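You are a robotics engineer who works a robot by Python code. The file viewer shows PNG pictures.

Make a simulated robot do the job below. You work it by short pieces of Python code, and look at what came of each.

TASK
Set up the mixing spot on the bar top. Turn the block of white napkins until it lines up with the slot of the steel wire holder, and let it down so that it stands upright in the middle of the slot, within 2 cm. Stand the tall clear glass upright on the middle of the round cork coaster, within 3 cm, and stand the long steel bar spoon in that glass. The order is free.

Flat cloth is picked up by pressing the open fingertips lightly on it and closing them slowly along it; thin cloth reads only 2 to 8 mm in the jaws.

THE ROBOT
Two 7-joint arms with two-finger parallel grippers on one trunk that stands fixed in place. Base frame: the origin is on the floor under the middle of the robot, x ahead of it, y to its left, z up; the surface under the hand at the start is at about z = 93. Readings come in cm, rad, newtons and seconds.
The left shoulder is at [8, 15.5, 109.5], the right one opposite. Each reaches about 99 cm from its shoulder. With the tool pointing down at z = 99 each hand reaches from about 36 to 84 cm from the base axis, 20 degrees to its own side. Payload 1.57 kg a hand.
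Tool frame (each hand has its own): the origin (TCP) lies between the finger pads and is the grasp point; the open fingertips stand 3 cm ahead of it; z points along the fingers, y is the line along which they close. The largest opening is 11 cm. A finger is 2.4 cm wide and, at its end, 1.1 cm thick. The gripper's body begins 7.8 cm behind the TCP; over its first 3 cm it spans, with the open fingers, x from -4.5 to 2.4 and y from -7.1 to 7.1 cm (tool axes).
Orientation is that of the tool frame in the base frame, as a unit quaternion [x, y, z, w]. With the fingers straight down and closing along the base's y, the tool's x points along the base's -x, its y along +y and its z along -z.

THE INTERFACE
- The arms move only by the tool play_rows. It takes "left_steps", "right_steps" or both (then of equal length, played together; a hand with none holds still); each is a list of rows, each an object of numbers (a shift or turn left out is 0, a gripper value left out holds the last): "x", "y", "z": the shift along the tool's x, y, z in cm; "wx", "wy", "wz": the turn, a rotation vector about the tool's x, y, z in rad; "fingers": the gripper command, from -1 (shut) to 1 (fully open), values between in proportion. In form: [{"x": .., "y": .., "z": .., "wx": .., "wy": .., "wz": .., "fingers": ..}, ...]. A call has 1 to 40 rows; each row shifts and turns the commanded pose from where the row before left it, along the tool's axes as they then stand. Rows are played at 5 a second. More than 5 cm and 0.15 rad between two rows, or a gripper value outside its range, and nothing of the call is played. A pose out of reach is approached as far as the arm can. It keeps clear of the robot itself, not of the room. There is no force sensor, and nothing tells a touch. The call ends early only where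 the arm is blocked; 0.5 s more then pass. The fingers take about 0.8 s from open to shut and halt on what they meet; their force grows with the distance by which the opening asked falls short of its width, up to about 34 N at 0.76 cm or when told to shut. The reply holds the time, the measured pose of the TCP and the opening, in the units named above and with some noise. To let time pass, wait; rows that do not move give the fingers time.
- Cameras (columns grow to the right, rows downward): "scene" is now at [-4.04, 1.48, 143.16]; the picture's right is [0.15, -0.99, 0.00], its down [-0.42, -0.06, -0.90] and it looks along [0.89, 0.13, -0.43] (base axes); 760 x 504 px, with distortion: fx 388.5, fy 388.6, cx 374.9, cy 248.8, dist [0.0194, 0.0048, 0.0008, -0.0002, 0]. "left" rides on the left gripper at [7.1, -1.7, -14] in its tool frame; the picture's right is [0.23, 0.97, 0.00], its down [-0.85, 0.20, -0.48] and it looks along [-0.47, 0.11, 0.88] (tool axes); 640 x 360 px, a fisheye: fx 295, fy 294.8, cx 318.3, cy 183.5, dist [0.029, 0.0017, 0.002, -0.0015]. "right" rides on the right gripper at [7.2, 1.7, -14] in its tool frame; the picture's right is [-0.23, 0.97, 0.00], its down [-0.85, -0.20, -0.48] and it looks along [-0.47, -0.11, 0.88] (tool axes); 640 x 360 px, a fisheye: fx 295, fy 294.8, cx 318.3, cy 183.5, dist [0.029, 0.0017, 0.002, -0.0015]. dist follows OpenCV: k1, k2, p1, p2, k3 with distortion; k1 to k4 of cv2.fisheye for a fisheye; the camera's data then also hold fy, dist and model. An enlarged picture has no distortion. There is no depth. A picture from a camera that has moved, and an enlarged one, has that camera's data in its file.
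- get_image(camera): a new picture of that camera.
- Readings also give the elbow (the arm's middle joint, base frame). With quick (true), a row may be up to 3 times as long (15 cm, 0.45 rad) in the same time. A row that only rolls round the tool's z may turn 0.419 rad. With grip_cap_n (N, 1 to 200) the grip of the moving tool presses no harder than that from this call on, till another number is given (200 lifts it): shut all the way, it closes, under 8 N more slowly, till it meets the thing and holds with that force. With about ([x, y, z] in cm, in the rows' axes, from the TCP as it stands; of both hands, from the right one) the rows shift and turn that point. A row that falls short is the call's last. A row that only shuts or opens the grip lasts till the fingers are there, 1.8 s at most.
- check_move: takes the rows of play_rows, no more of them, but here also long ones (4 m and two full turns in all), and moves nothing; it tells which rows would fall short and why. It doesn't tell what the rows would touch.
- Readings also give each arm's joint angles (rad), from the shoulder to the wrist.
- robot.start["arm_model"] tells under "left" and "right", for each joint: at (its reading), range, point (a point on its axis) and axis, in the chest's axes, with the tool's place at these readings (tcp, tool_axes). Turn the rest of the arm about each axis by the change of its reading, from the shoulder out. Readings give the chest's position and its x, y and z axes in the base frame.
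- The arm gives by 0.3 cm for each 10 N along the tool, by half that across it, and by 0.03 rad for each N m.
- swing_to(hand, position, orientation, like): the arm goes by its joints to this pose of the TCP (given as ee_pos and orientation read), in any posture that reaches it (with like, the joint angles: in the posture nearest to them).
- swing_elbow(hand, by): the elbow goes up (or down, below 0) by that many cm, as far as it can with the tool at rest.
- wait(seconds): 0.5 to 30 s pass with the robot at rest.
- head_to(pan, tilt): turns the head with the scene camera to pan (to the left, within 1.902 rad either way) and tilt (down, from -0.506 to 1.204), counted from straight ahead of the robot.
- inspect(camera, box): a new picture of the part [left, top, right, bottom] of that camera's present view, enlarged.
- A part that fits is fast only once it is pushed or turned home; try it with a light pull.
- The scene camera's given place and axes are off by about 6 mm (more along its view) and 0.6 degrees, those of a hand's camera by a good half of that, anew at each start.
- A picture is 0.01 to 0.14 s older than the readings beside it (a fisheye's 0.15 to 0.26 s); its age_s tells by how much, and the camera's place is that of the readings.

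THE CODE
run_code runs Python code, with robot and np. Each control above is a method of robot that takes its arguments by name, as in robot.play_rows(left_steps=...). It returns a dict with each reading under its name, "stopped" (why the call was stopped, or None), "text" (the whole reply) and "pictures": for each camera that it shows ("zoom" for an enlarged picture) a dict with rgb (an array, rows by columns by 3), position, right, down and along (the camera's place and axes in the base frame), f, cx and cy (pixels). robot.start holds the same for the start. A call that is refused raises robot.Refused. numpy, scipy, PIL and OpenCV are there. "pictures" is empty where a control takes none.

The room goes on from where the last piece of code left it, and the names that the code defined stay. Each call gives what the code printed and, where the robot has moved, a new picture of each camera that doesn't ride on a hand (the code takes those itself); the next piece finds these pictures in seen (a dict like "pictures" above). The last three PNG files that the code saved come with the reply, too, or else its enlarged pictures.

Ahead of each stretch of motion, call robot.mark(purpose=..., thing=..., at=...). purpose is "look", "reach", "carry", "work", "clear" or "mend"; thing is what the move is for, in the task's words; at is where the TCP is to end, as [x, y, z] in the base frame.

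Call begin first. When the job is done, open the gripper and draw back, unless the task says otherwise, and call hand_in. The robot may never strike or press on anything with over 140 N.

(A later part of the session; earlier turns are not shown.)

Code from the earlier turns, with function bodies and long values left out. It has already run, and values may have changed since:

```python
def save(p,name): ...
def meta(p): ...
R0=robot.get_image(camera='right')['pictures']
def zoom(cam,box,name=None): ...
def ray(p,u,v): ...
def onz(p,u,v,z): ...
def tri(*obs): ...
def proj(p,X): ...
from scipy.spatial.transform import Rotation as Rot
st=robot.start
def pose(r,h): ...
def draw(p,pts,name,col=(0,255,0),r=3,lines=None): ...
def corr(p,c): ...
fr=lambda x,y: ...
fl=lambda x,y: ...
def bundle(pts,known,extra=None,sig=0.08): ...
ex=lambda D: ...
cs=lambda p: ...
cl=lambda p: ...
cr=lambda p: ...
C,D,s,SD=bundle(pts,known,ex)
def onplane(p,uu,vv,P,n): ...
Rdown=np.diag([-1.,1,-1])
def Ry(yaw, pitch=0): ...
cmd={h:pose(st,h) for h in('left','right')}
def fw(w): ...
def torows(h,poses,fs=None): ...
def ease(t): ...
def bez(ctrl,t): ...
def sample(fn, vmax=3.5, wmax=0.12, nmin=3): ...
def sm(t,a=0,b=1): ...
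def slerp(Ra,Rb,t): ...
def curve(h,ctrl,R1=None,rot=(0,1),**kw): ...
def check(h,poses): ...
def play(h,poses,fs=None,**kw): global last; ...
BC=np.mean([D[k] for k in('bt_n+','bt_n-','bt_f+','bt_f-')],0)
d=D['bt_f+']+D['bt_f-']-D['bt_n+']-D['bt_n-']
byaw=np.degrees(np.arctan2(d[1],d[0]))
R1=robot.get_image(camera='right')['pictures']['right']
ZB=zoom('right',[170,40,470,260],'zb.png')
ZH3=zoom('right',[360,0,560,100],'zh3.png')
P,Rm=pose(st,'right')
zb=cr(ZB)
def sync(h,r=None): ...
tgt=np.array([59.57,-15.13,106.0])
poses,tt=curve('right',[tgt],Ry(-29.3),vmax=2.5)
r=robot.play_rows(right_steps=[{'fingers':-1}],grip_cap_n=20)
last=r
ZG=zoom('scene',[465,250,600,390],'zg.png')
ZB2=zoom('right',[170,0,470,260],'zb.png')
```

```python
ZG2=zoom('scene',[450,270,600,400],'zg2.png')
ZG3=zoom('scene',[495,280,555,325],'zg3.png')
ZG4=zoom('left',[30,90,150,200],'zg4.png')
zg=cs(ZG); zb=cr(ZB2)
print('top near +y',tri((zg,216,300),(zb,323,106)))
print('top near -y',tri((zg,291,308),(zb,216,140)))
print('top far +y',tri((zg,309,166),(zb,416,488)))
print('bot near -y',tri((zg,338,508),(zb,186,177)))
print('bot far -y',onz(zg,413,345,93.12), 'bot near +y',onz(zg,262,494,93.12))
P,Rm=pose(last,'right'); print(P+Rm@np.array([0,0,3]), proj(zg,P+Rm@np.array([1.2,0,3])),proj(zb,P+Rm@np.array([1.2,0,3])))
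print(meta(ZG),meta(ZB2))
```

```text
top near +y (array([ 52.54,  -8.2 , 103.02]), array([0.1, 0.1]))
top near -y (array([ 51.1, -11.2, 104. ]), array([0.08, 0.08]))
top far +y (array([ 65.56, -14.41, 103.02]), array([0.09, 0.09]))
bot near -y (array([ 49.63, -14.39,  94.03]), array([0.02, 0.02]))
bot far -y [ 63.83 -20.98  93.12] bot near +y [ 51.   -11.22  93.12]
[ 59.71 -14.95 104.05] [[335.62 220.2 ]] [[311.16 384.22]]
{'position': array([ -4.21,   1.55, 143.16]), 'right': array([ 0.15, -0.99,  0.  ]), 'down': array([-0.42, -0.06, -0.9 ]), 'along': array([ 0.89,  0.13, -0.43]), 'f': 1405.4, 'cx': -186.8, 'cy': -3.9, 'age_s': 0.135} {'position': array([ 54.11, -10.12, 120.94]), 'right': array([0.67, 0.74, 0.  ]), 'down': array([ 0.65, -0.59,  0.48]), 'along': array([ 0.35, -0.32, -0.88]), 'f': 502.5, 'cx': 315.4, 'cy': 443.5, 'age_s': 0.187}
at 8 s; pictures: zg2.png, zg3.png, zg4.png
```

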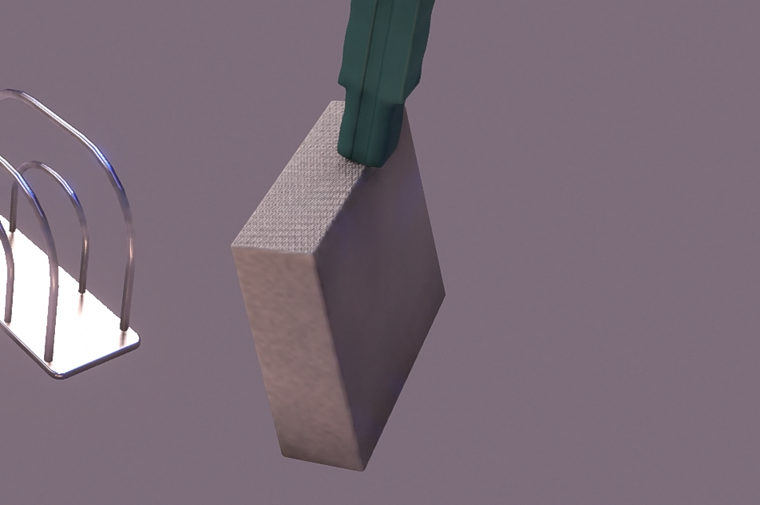

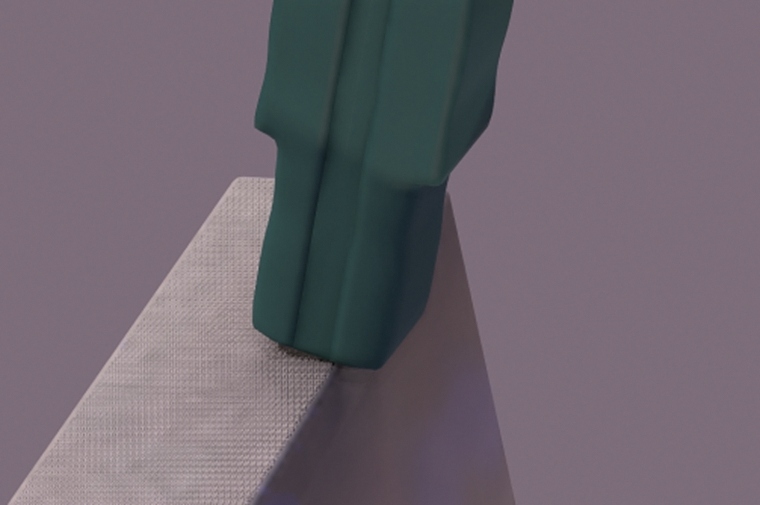

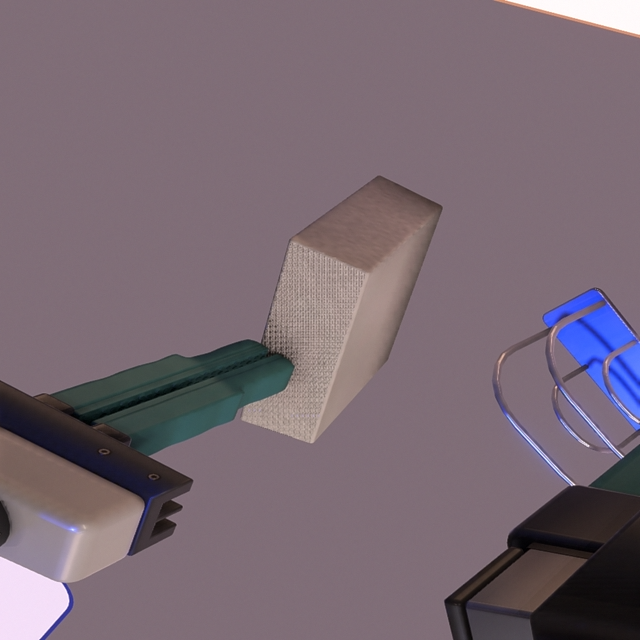

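```python
g2=cs(ZG2); g4=cl(ZG4)
K={}
K['tn+']=tri((g2,231,245),(zb,323,106),(g4,368,274))
K['tn-']=tri((g2,315,253),(zb,216,140),(g4,290,239))
K['tf+']=tri((g2,332,101),(zb,416,488),(g4,313,443))
K['bn-']=tri((g2,363,471),(zb,186,177),(g4,379,176))
K['bn+']=tri((g2,283,456),(g4,442,206))
for k in K: print(k,K[k])
for a,b in(('tn+','tn-'),('tn+','tf+'),('tn+','bn+'),('tn-','bn-'),('bn+','bn-')): print(a,b,K[a][0]-K[b][0],np.linalg.norm(K[a][0]-K[b][0]))
print('bf-',onz(g2,445,294,K['bn-'][0][2]), 'bf+',onz(g4,388,359,K['bn+'][0][2]))
ZG5=zoom('right',[230,0,400,130],'zg5.png')
ZG6=zoom('scene',[480,350,550,400],'zg6.png')
save(robot.get_image(camera='right')['pictures']['right'],'r2.png')
```

```text
tn+ (array([ 52.49,  -8.2 , 103.14]), array([0.19, 0.11, 0.1 ]))
tn- (array([ 51.02, -11.25, 104.1 ]), array([0.08, 0.09, 0.13]))
tf+ (array([ 65.38, -14.36, 103.2 ]), array([0.13, 0.1 , 0.05]))
bn- (array([ 49.6 , -14.39,  93.98]), array([0.06, 0.04, 0.04]))
bn+ (array([ 50.92, -11.27,  93.16]), array([0.04, 0.04]))
tn+ tn- [ 1.48  3.04 -0.96] 3.5183013875844416
tn+ tf+ [-12.89   6.16  -0.06] 14.282620572364834
tn+ bn+ [1.57 3.07 9.98] 10.555692650168632
tn- bn- [ 1.42  3.14 10.12] 10.691053053729224
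bn+ bn- [ 1.32  3.12 -0.82] 3.484688863018712
bf- [ 62.68 -20.6   93.98] bf+ [ 63.87 -17.42  93.16]
at 8 s; pictures: zg5.png, zg6.png, r2.png
```

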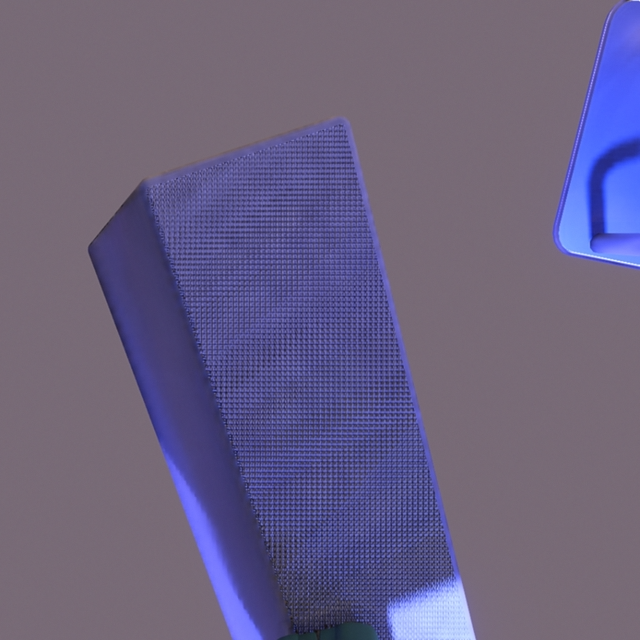

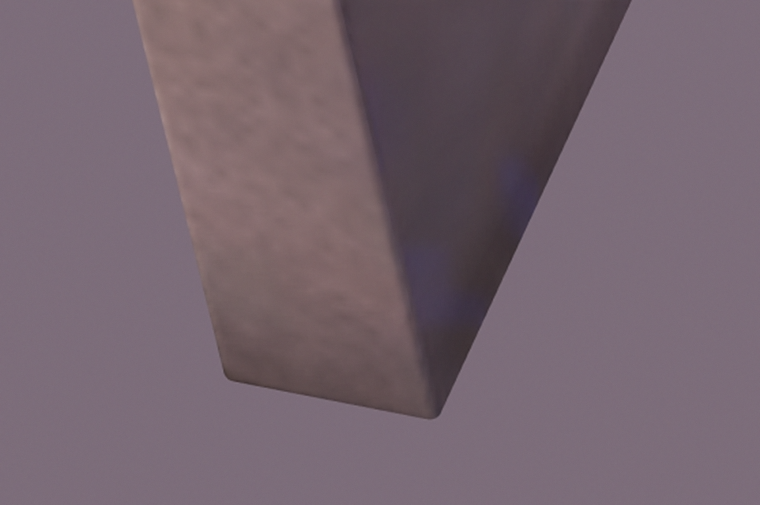

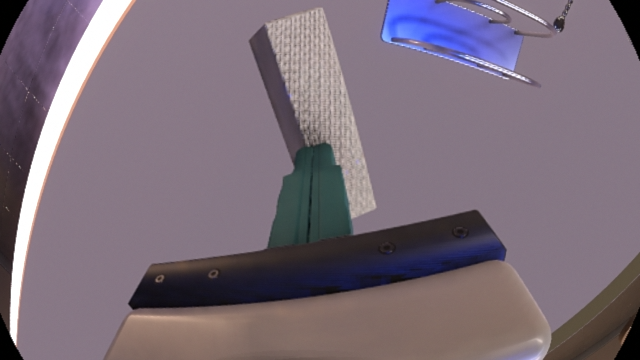

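```python
robot.mark(purpose='mend',thing='block of white napkins',at=[59.6,-15.1,108.3])
P0,Rc=cmd['right']
n=9
ss=[sm((i+1)/n) for i in range(n)]
poses=[(P0+np.array([0,0,0.3*s_]),Rc) for s_ in ss]+[(P0+np.array([0,0,0.3]),Rc)]*2
fs=[float(fw(0.4+6.6*s_)) for s_ in ss]+[float(fw(7.0))]*2
r=play('right',poses,fs)
print(r['chest position'])
ZM=zoom('scene',[450,270,600,400],'zm.png')
ZM2=zoom('right',[170,0,470,260],'zm2.png')
```

```text
11 rows; stopped None | pos [ 59.76 -15.15 106.75] err [ 0.19 -0.02  0.45] rot err deg [-1.    0.26  0.23] width 6.95 t 12.3
[8.23, 0.03, 109.42]
at 12 s; pictures: scene, zm.png, zm2.png
```

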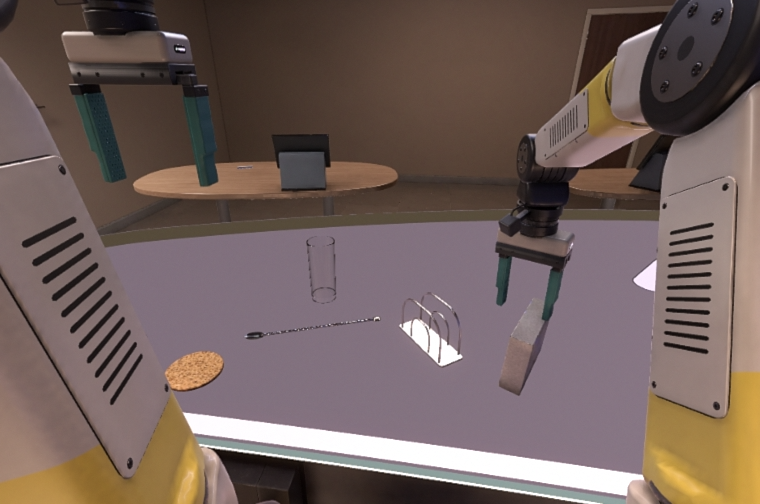

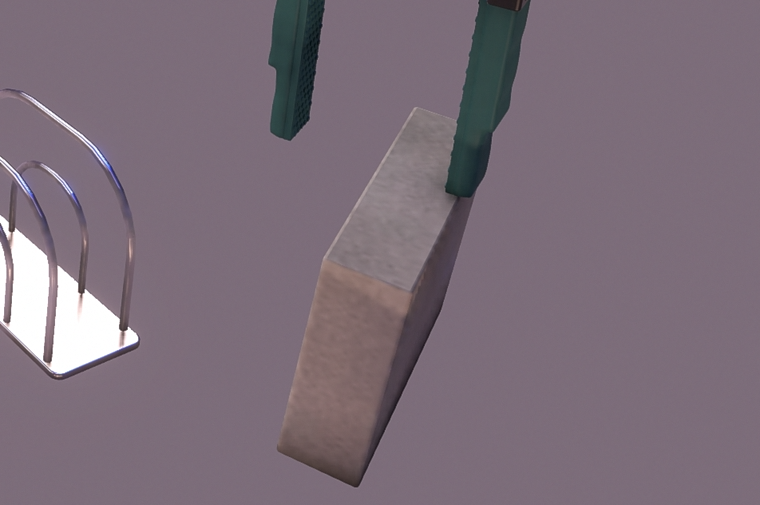

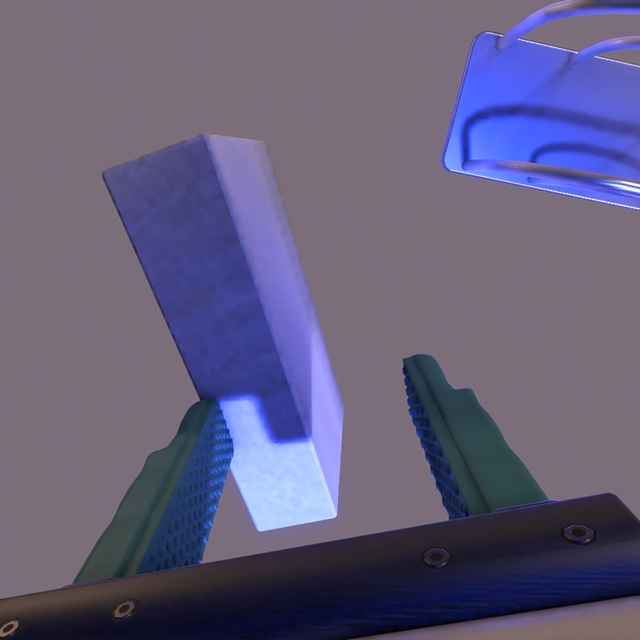

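```python
ZM3=zoom('left',[30,90,150,200],'zm3.png')
m1=cs(ZM); m2=cr(ZM2)
K={}
K['tn+']=tri((m1,324,259),(m2,203,134))
K['tn-']=tri((m1,413,292),(m2,102,172))
K['tf+']=tri((m1,415,107),(m2,338,517))
K['bn+']=tri((m1,277,449),(m2,265,141))
for k in K: print(k,K[k])
print(onz(m1,358,488,93.12),onz(m1,277,449,93.12),onz(m2,257,532,K['tf+'][0][2]))
P,Rm=pose(last,'right'); print('right tip',P+Rm@np.array([0,-4,3]))
```

```text
tn+ (array([ 50.95, -11.73, 103.94]), array([0.17, 0.17]))
tn- (array([ 49.49, -14.9 , 103.78]), array([0.06, 0.06]))
tf+ (array([ 64.01, -17.91, 103.96]), array([0.07, 0.07]))
bn+ (array([ 51.19, -11.13,  93.25]), array([0.1, 0.1]))
[ 49.49 -14.24  93.12] [ 51.34 -11.06  93.12] [ 62.33 -21.15 103.96]
right tip [ 57.8  -18.7  103.82]
at 12 s; pictures: zm3.png
```

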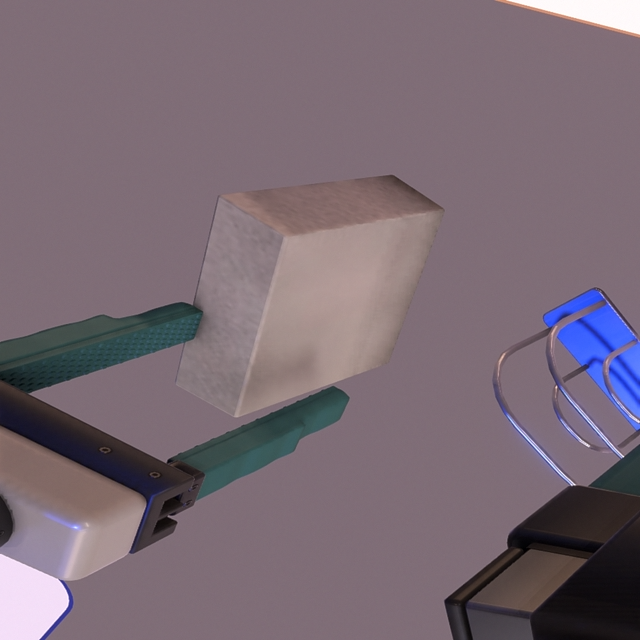

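```python
robot.mark(purpose='mend',thing='block of white napkins',at=[56.9,-15.8,109.5])
P0,Rc=cmd['right']
poses,tt=curve('right',[P0+[0,0,3.0],P0+[0,0,3.6],[56.8,-15.85,109.5]],Ry(-25.4),rot=(0.5,1),vmax=1.3)
r=play('right',poses,[float(fw(7+1.5*sm(t,0.5,1))) for t in tt])
print(r['chest position'])
ZM=zoom('scene',[450,270,600,400],'zm.png')
ZM2=zoom('right',[170,0,470,260],'zm2.png')
ZM3=zoom('left',[30,90,150,200],'zm3.png')
```

```text
7 rows; stopped None | pos [ 57.04 -15.86 109.3 ] err [ 0.24 -0.01 -0.2 ] rot err deg [-0.27 -0.17  0.22] width 8.47 t 14.1
[8.3, 0.0, 109.47]
at 14 s; pictures: scene, zm.png, zm2.png, zm3.png
```

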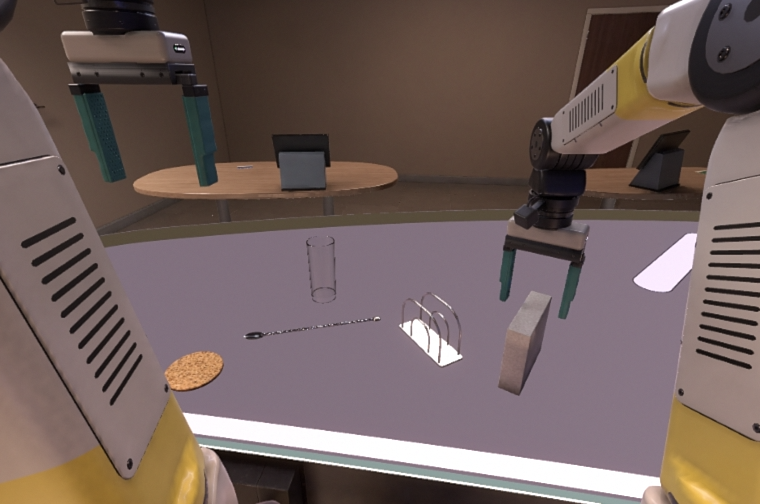

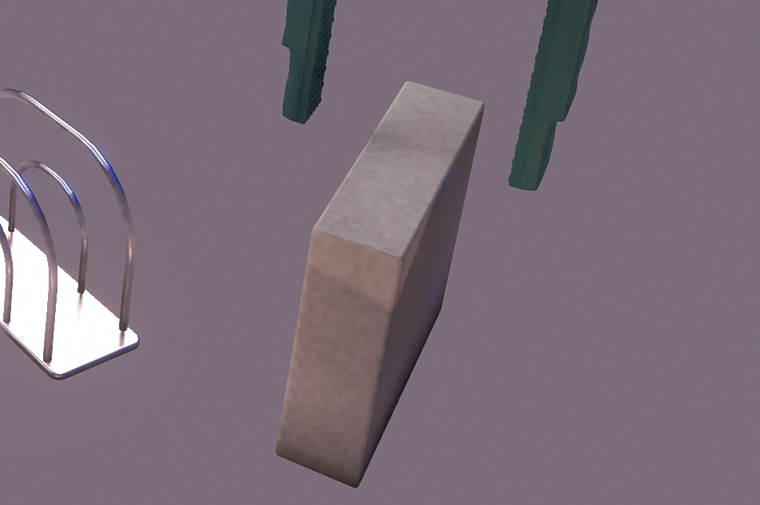

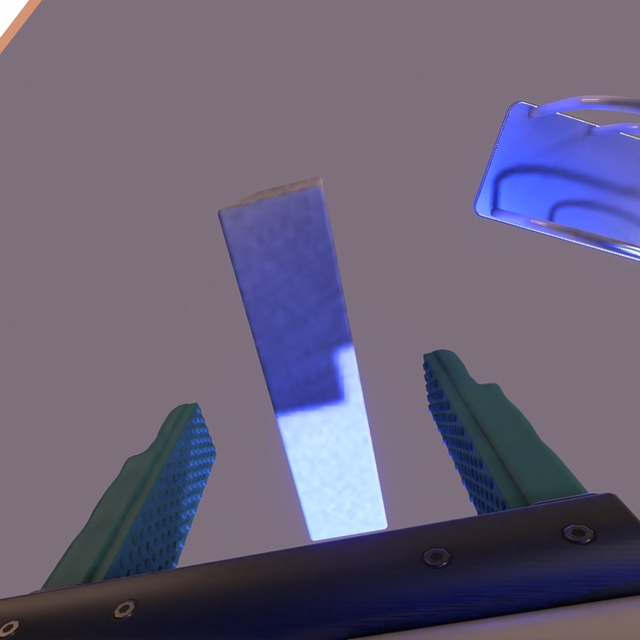

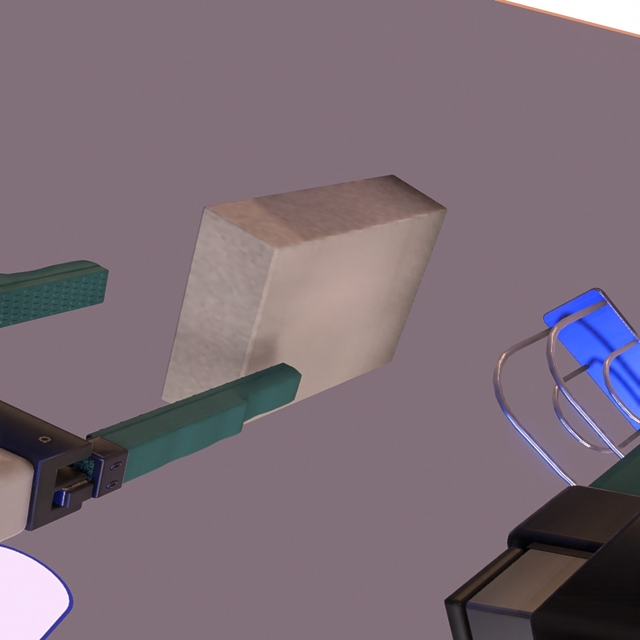

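```python
m1=cs(ZM); m2=cr(ZM2); m3=cl(ZM3)
K={}
K['tn+']=tri((m1,313,230),(m2,323,184),(m3,274,249))
K['tn-']=tri((m1,402,259),(m2,218,210),(m3,204,207))
K['tf+']=tri((m1,407,81),(m2,388,529))
K['tf-']=tri((m1,485,103),(m2,312,542),(m3,162,399))
K['bn+']=tri((m1,276,453),(m3,447,209))
K['bn-']=tri((m1,358,488),(m3,393,175))
for k in K: print(k,K[k])
BC=np.mean([K[k][0] for k in('tn+','tn-','tf+','tf-')],0); print(BC)
d=K['tf+'][0]+K['tf-'][0]-K['tn+'][0]-K['tn-'][0]; byaw=np.degrees(np.arctan2(d[1],d[0])); print(byaw)
```

```text
tn+ (array([ 51.19, -11.08, 105.24]), array([0.11, 0.05, 0.09]))
tn- (array([ 49.68, -14.28, 105.2 ]), array([0.05, 0.04, 0.03]))
tf+ (array([ 64.2 , -17.31, 105.23]), array([0.01, 0.01]))
tf- (array([ 62.7 , -20.56, 105.19]), array([0.01, 0.01, 0.01]))
bn+ (array([ 51.07, -11.  ,  93.16]), array([0.03, 0.03]))
bn- (array([ 49.6 , -14.29,  93.04]), array([0.02, 0.02]))
[ 56.94 -15.81 105.21]
-25.67905230639188
at 14 s; pictures: none, as the robot has not moved
```

```python
P0,Rc=cmd['right']
cmd['right']=(P0+np.array([0.23,0.02,-0.31]),Rot.from_rotvec(np.radians([-0.11,0.03,0.22])).as_matrix()@Rc)
robot.mark(purpose='reach',thing='block of white napkins',at=[56.94,-15.81,105.9])
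poses,tt=curve('right',[[56.94,-15.81,105.85]],Ry(-25.6),vmax=1.6)
r=play('right',poses,[float(fw(8.5-1.5*sm(t))) for t in tt])
ZM=zoom('scene',[450,270,600,400],'zm.png')
ZM2=zoom('right',[170,0,470,260],'zm2.png')
```

```text
5 rows; stopped None | pos [ 56.98 -16.02 106.  ] err [ 0.04 -0.21  0.15] rot err deg [ 0.11 -0.03 -0.17] width 7.06 t 15.5
at 15 s; pictures: scene, zm.png, zm2.png
```

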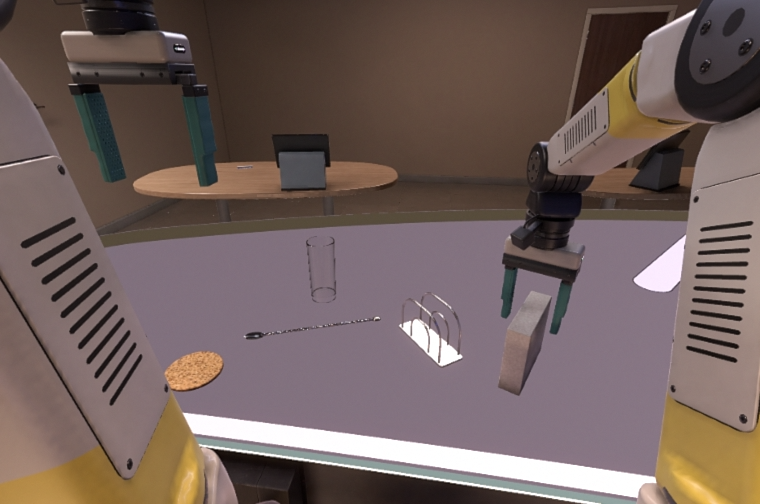

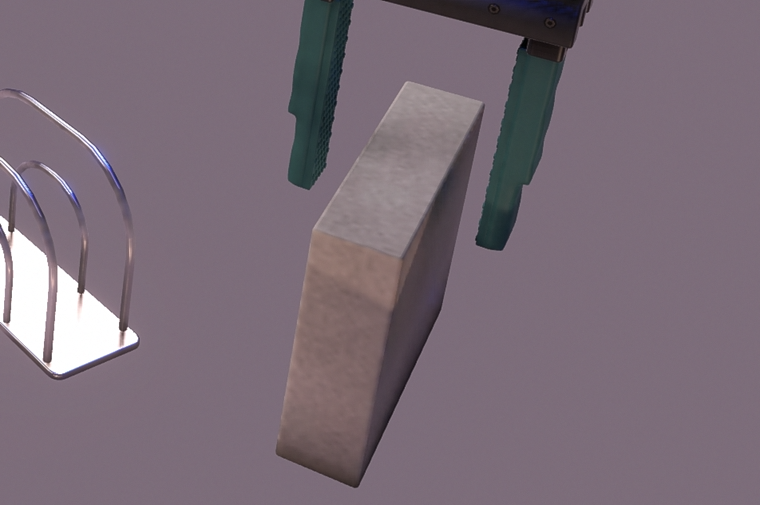

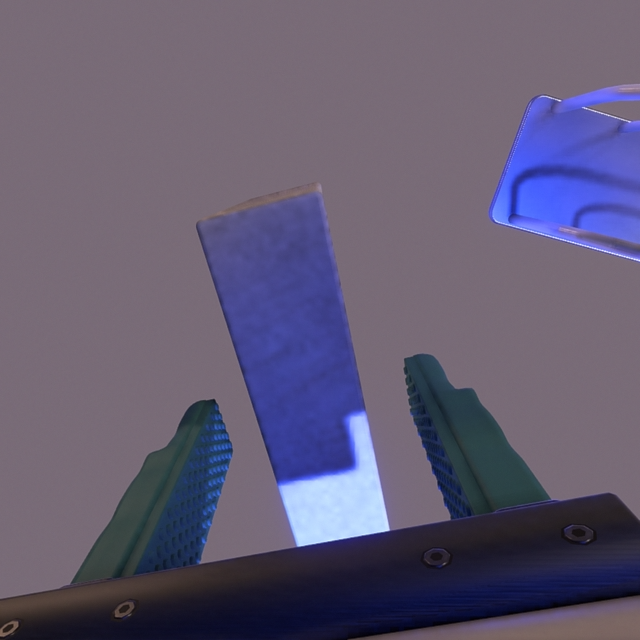

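```python
r=robot.play_rows(right_steps=[{'fingers':-1}],grip_cap_n=18); last=r
print(r['right_ee_pos'],r['right_orientation'],r['right_width'],r['clock'])
ZM=zoom('scene',[450,270,600,400],'zm.png')
ZM2=zoom('right',[170,0,470,260],'zm2.png')
```

```text
[57.05, -15.9, 106.02] [0.221, 0.975, 0.001, 0.002] 3.25 17.6
at 18 s; pictures: scene, zm.png, zm2.png
```

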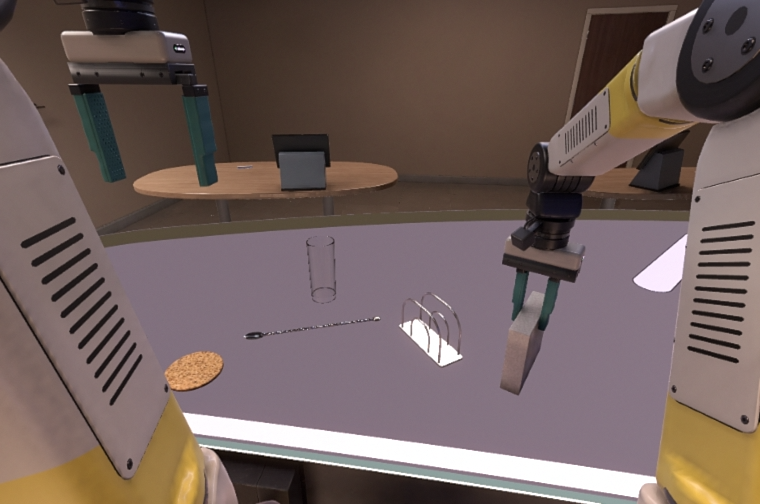

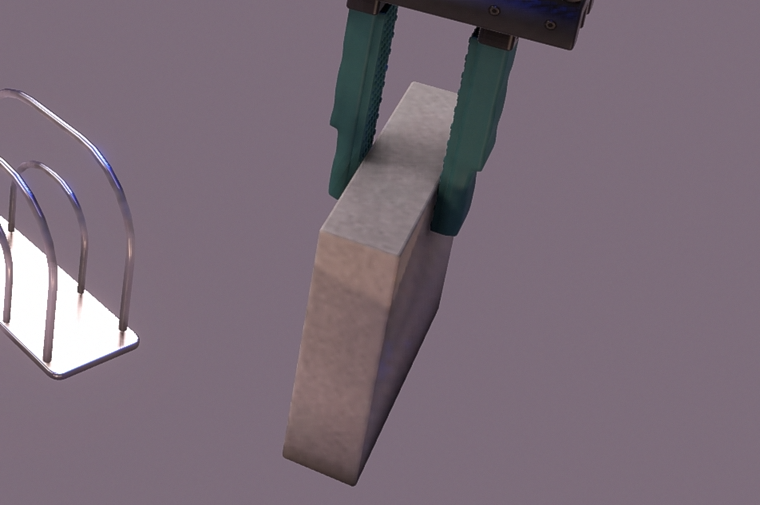

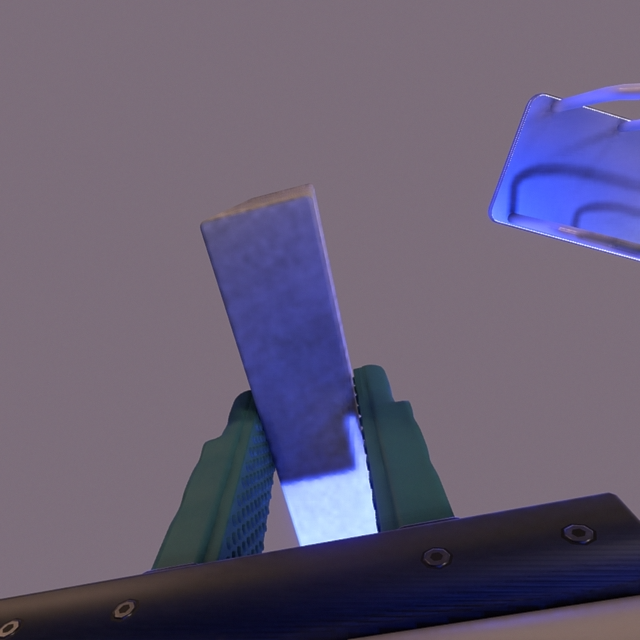

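```python
HC=np.array([61.7,1.15]); hyaw=37.9
P0,Rc=cmd['right']
poses,tt=curve('right',[P0+[0,0,13],P0+[0,0,15],[HC[0]-1,HC[1]-3,120.5],[HC[0],HC[1],117.2]],Ry(hyaw),rot=(0.1,0.95),vmax=3.0)
hu=np.array([np.cos(np.radians(hyaw)),np.sin(np.radians(hyaw))]); hn=np.array([-hu[1],hu[0]])
for P,Rm in poses:
    c=np.array([P+Rm@[x,y,12.9] for x in np.linspace(-7.2,7.2,15) for y in(-1.8,1.8)])
    a=np.maximum(np.abs((c[:,:2]-HC)@hu)-6.5,0); b=np.maximum(np.abs((c[:,:2]-HC)@hn)-2.6,0)
    print(P, 'gap xy %.1f z %.1f'%(np.hypot(a,b).min(), c[:,2].min()-102.7))
print(check('right',poses))
```

```text
[ 56.94 -15.81 106.38] gap xy 8.6 z -9.2
[ 56.94 -15.81 107.96] gap xy 8.6 z -7.6
[ 56.96 -15.75 110.54] gap xy 8.5 z -5.1
[ 57.02 -15.51 113.35] gap xy 8.4 z -2.3
[ 57.2  -14.84 115.9 ] gap xy 7.9 z 0.3
[ 57.45 -13.94 117.39] gap xy 7.2 z 1.8
[ 57.73 -12.9  118.31] gap xy 6.2 z 2.7
[ 58.05 -11.73 118.93] gap xy 5.0 z 3.3
[ 58.41 -10.41 119.33] gap xy 3.7 z 3.7
[ 58.82  -8.93 119.55] gap xy 2.3 z 4.0
[ 59.28  -7.26 119.61] gap xy 0.8 z 4.0
[ 59.82  -5.31 119.49] gap xy 0.0 z 3.9
[ 60.5   -2.91 119.08] gap xy 0.0 z 3.5
[ 61.18  -0.55 118.32] gap xy 0.0 z 2.7
[ 61.58   0.77 117.55] gap xy 0.0 z 1.9
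[ 61.7    1.15 117.2 ] gap xy 0.0 z 1.6
every row is in reach
at 18 s; pictures: scene
```

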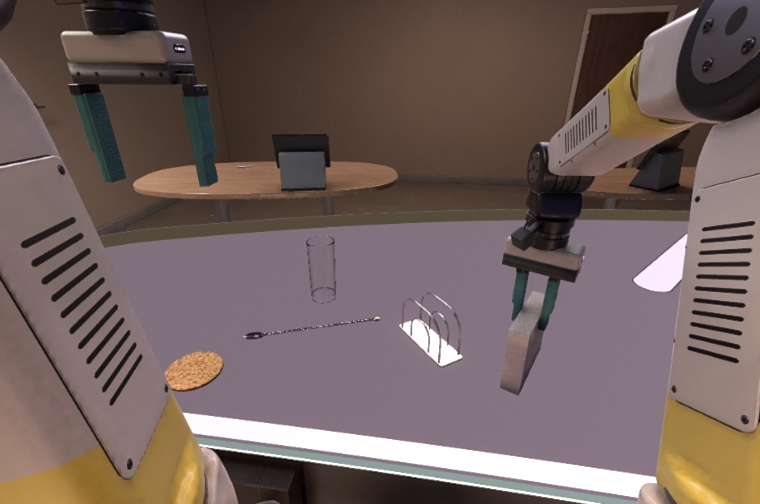

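```python
robot.mark(purpose='carry',thing='block of white napkins',at=[61.7,1.15,106.3])
r=play('right',poses)
ZM=zoom('scene',[370,215,500,375],'zm.png')
ZM2=zoom('right',[200,20,440,240],'zm2.png')
ZM3=zoom('left',[50,90,190,230],'zm3.png')
```

```text
16 rows; stopped None | pos [ 61.52   0.93 117.53] err [-0.18 -0.22  0.33] rot err deg [ 0.22 -0.29  0.02] width 3.21 t 21.3
at 21 s; pictures: scene, zm.png, zm2.png, zm3.png
```

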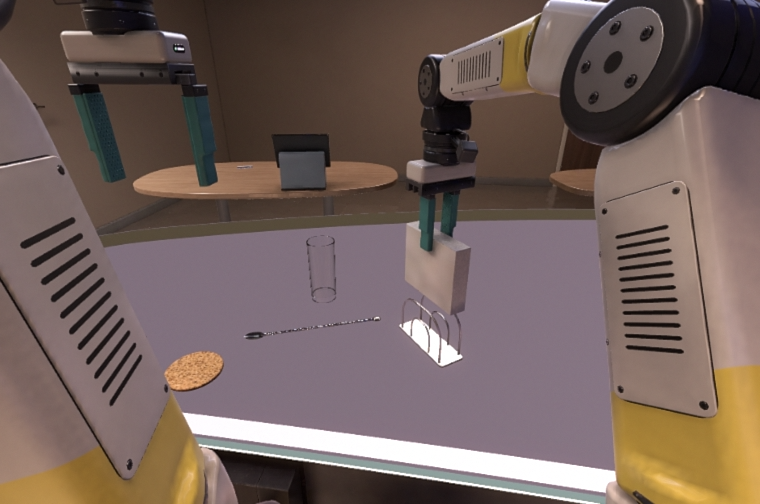

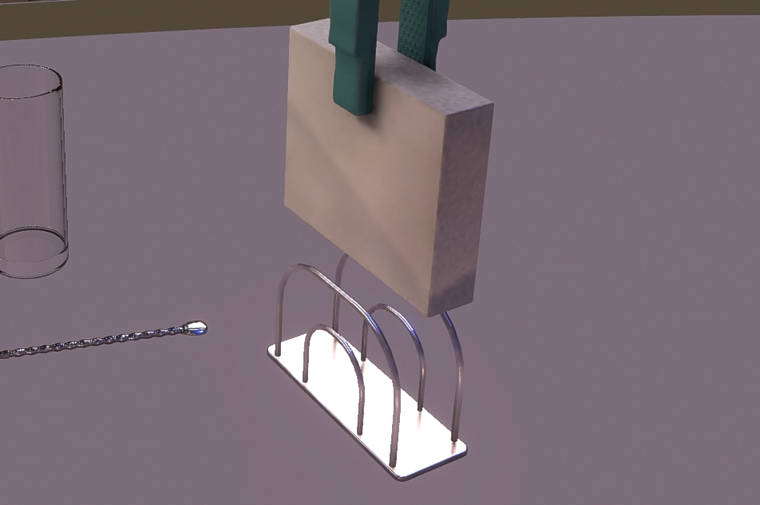

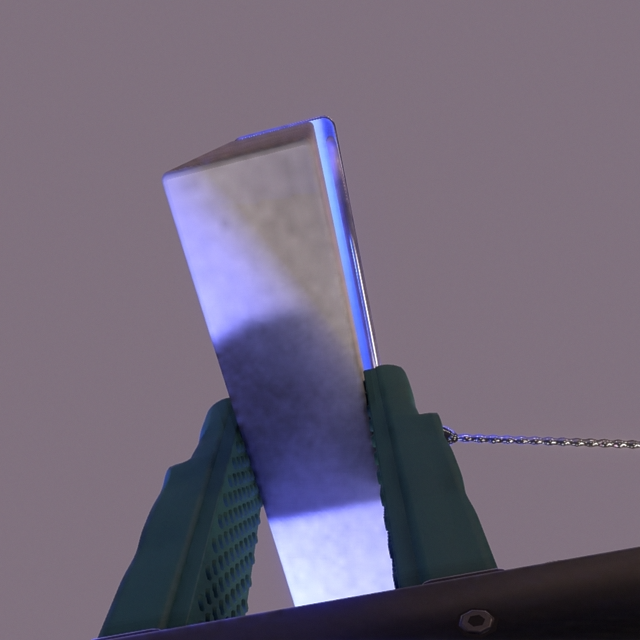

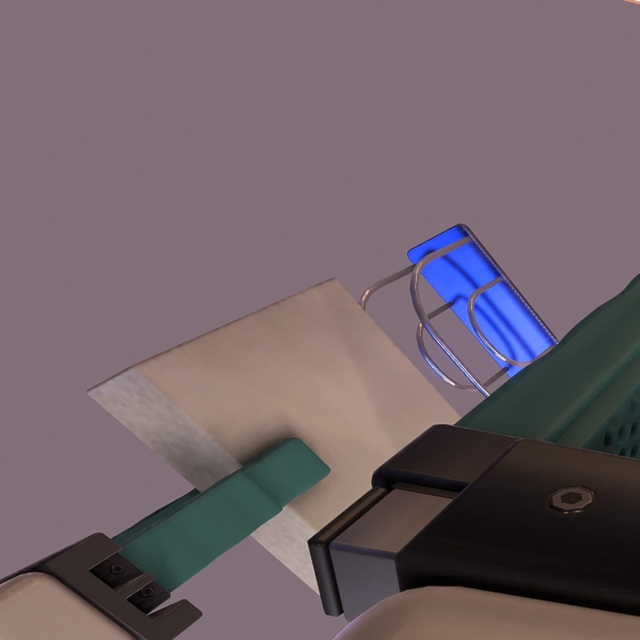

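```python
m1=cs(ZM); m2=cr(ZM2); m3=cl(ZM3)
def hf(X): return np.array([(X[:2]-HC)@hu,(X[:2]-HC)@hn,X[2]])
K={}
K['tn+']=tri((m1,445,115),(m2,313,139),(m3,133,366))
K['tn-']=tri((m1,494,103),(m2,162,178),(m3,87,391))
K['bn+']=tri((m1,428,317),(m3,334,278))
for k in K: print(k,hf(K[k][0]),K[k][1])
zb_=K['bn+'][0][2]; zt_=K['tn+'][0][2]
print('bn-',hf(onz(m1,473,301,zb_)),'bf+',hf(onz(m1,284,205,zb_)),'tf+',hf(onz(m1,290,27,zt_)))
for k,uv in dict(Lf=(278,355),Ln=(393,465),Rn=(455,440),lf=(305,381),ln=(360,433),rf=(363,359),rn=(420,410)).items(): print(k,hf(onz(m1,*uv,93.45)))
print('TCP',hf(pose(last,'right')[0]))
# hoop top seen from the hand camera
for uv in((358,275),(372,345)): print(hf(onz(m2,*uv,102.45)))
print(hf(onz(m2,333,117,93.45)))
ov=[np.r_[HC+a*hu+b*hn,z] for a in(-3,0,3) for b in(-2.34,2.34) for z in(102.45,)]
draw(m3,ov,'zm3.png'); draw(m1,ov,'zm.png');draw(m2,ov,'zm2.png');
```

```text
tn+ [ -7.34   1.67 116.59] [0.09 0.08 0.1 ]
tn- [ -7.35  -1.56 116.53] [0.08 0.09 0.12]
bn+ [ -7.43   1.72 104.45] [0.02 0.02]
bn- [ -7.44  -1.46 104.45] bf+ [  7.01   1.76 104.45] tf+ [  7.2    1.63 116.59]
Lf [ 6.24  2.36 93.45]
Ln [-6.24  2.31 93.45]
Rn [-6.3  -2.36 93.45]
lf [ 3.    2.36 93.45]
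ln [-2.94  2.3  93.45]
rf [ 3.08 -2.36 93.45]
rn [-3.   -2.31 93.45]
TCP [ -0.28  -0.06 117.53]
[ -1.22   2.13 102.45]
[  1.97   2.15 102.45]
[-7.14  2.52 93.45]
at 21 s; pictures: zm3.png, zm.png, zm2.png
```

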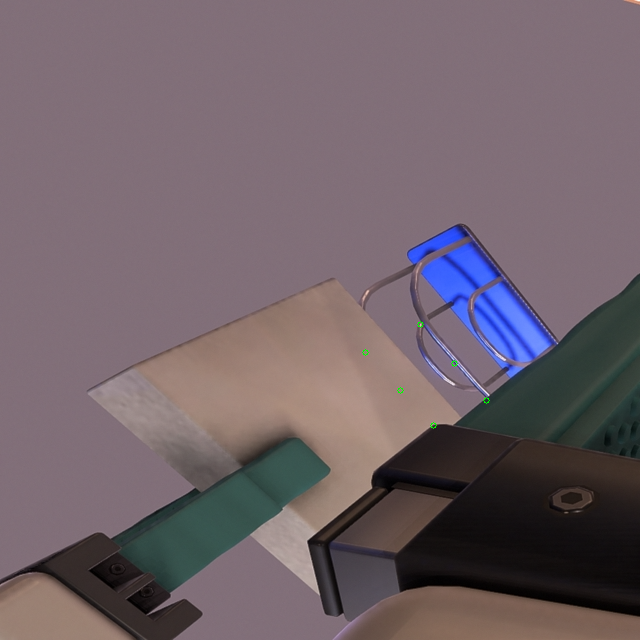

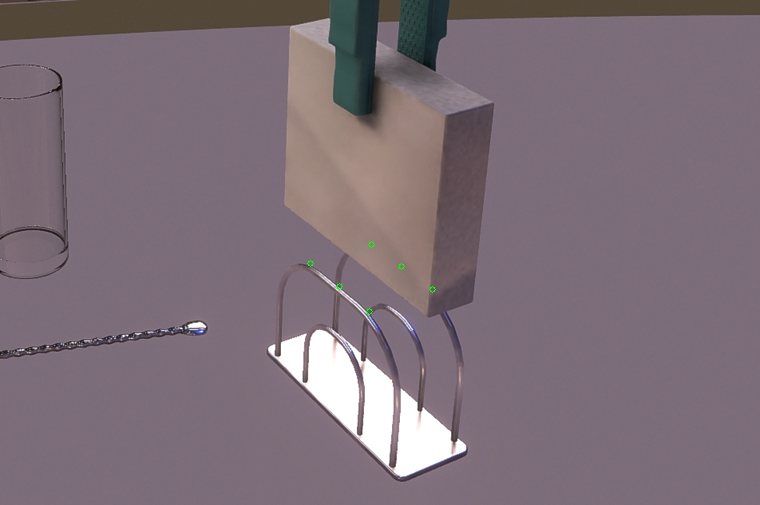

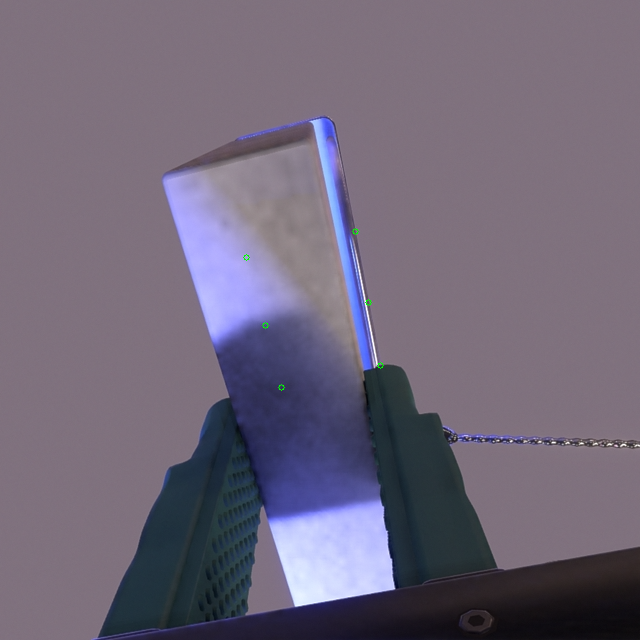

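```python
xy=HC-0.13*hn+0.1*hu
P0,Rc=cmd['right']
poses,tt=curve('right',[[xy[0],xy[1],116.8],[xy[0],xy[1],116],[xy[0],xy[1],106.25]],vmax=1.4)
r=play('right',poses)
print(hf(pose(last,'right')[0]))
ZM=zoom('scene',[385,265,490,375],'zm.png')
ZM2=zoom('right',[200,20,440,240],'zm2.png')
ZM3=zoom('left',[70,100,190,210],'zm3.png')
```

```text
11 rows; stopped None | pos [ 61.84   1.17 106.47] err [-0.02  0.06  0.22] rot err deg [ 0.22 -0.29  0.02] width 3.21 t 23.7
[  0.12  -0.07 106.47]
at 24 s; pictures: scene, zm.png, zm2.png, zm3.png
```

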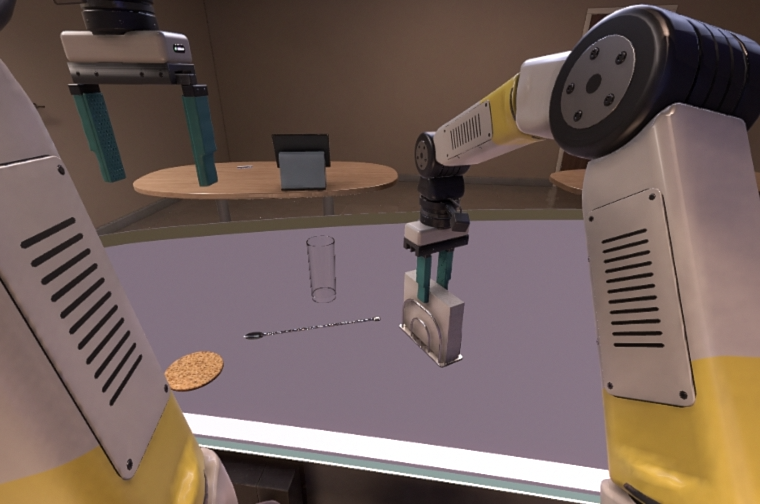

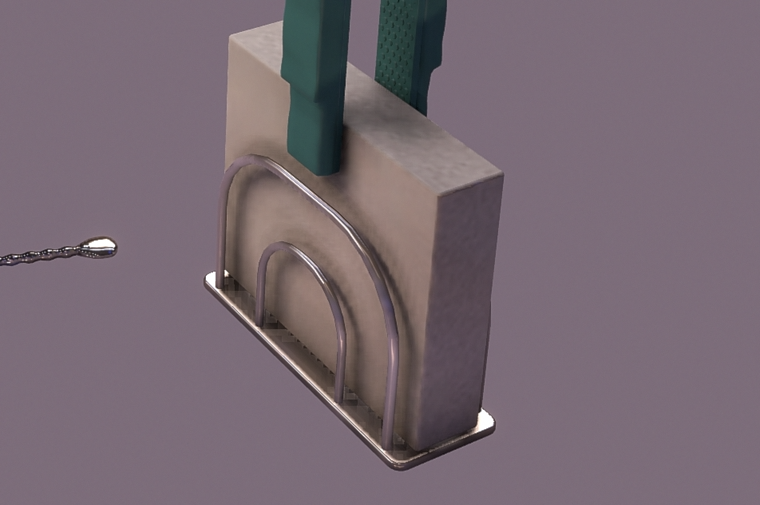

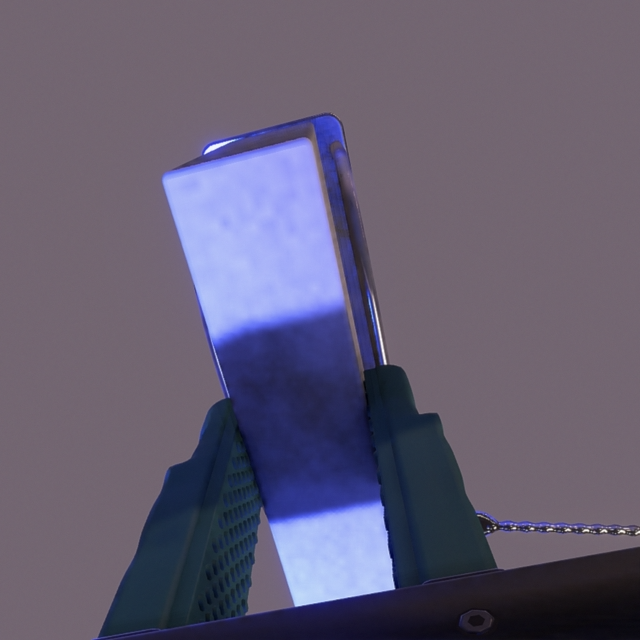

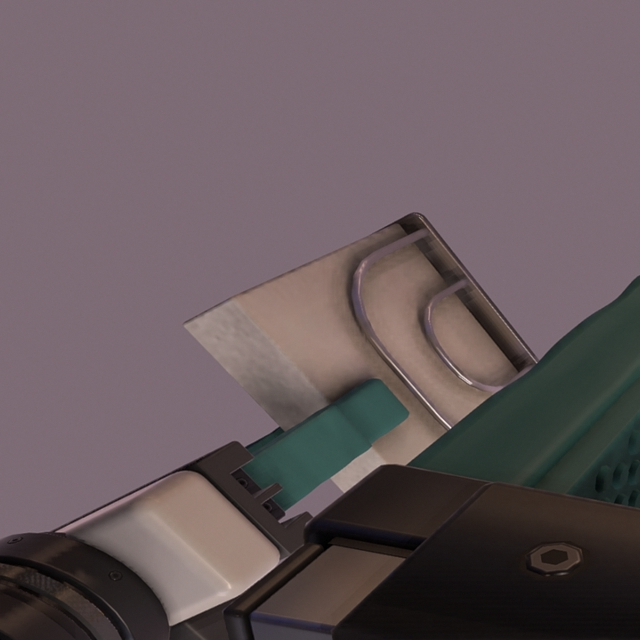

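```python
robot.mark(purpose='clear',thing='block of white napkins',at=[54,-9,124])
P0,Rc=cmd['right']
poses,tt=curve('right',[P0+[0,0,9],P0+[0,0,14],[54,-9,124]],Ry(20),rot=(0.3,1),vmax=3.5)
poses=[(P0,Rc)]*4+poses
fs=[float(fw(w)) for w in (4.2,5.5,7,7.5)]+[float(fw(7.5+3.5*sm(t,0,0.7))) for t in tt]
r=play('right',poses,fs)
ZM=zoom('scene',[385,265,490,375],'zm.png')
ZGl=zoom('scene',[280,225,365,310],'zgl.png')
ZGr=zoom('right',[400,30,620,230],'zgr.png')
```

```text
14 rows; stopped None | pos [ 53.79  -9.1  124.19] err [-0.21 -0.1   0.19] rot err deg [ 0.19 -0.43  0.15] width 10.98 t 27.9
at 28 s; pictures: scene, zm.png, zgl.png, zgr.png
```

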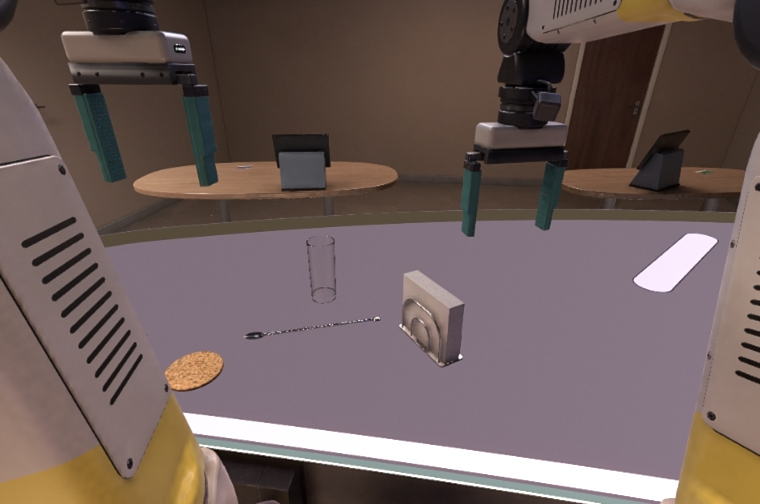

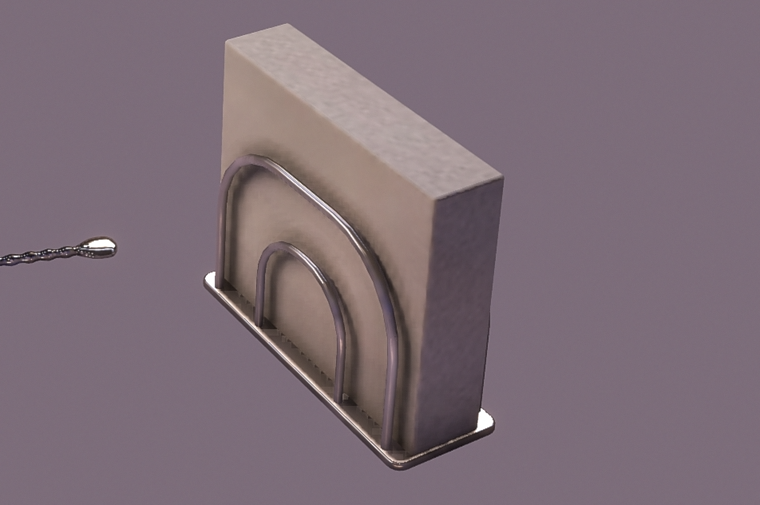

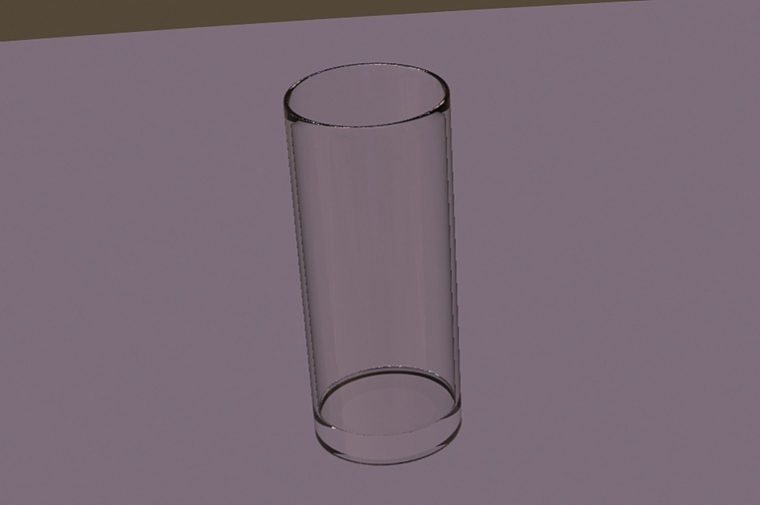

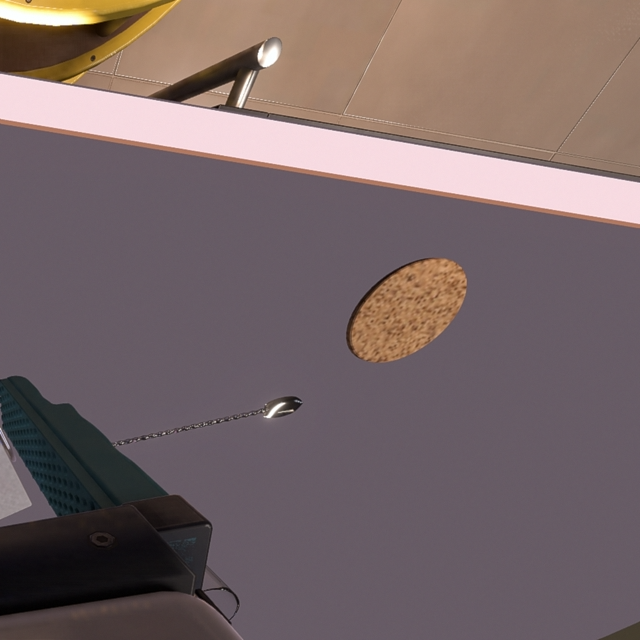

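```python
g=cs(ZGl)
print(onz(g,367,95,107.98),onz(g,388,425,93.12))
GC=np.array([75.05,26.85])
sync('left')
poses,tt=curve('left',[[58,30,130],[GC[0],GC[1],122],[GC[0],GC[1],114.5]],Ry(10),vmax=4.2)
print(check('left',poses+[(np.r_[GC,105.],Ry(10)),(np.r_[GC,109.],Ry(10)),(np.array([46.5,43,109]),Ry(10)),(np.array([46.5,43,105.4]),Ry(10))]))
```

```text
[ 75.09  26.87 107.98] [75.27 26.97 93.12]
every row is in reach
at 28 s; pictures: scene
```

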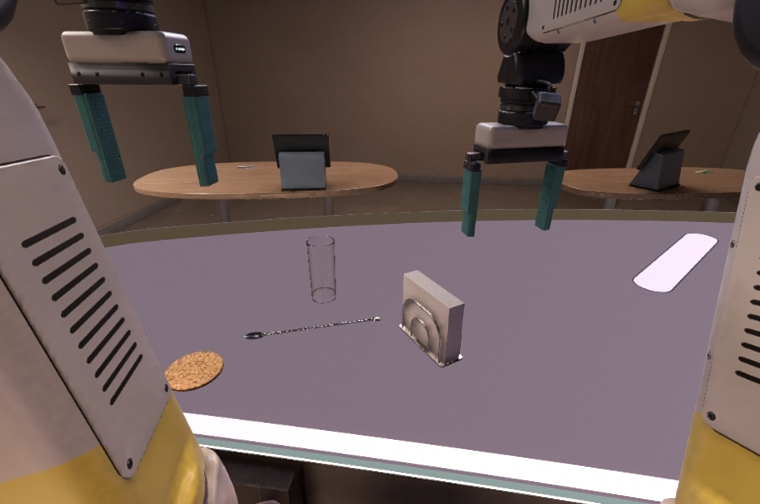

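```python
GC=np.array([75.12,26.88]); RG=Ry(10,10)
pre=np.r_[GC,105.]-RG[:,2]*9
poses,tt=curve('left',[[56,30,130],pre-RG[:,2]*7,pre],RG,vmax=4.2)
print(check('left',poses+[(np.r_[GC,105.],RG),(np.r_[GC,109.],RG),(np.array([46.5,43,109]),RG),(np.array([46.5,43,105.4]),RG)]))
robot.mark(purpose='reach',thing='tall clear glass',at=[75.1,26.9,105.0])
r=play('left',poses)
ZGl=zoom('scene',[260,190,385,315],'zgl.png')
ZGL=zoom('left',[190,30,450,250],'zgL.png')
L1=robot.get_image(camera='left')['pictures']['left']; save(L1,'l1.png')
```

```text
every row is in reach
13 rows; stopped None | pos [ 73.3   26.76 113.87] err [-0.28  0.15  0.01] rot err deg [-0.16 -0.15 -0.11] width 11.01 t 31.6
at 32 s; pictures: scene, zgl.png, zgL.png, l1.png
```

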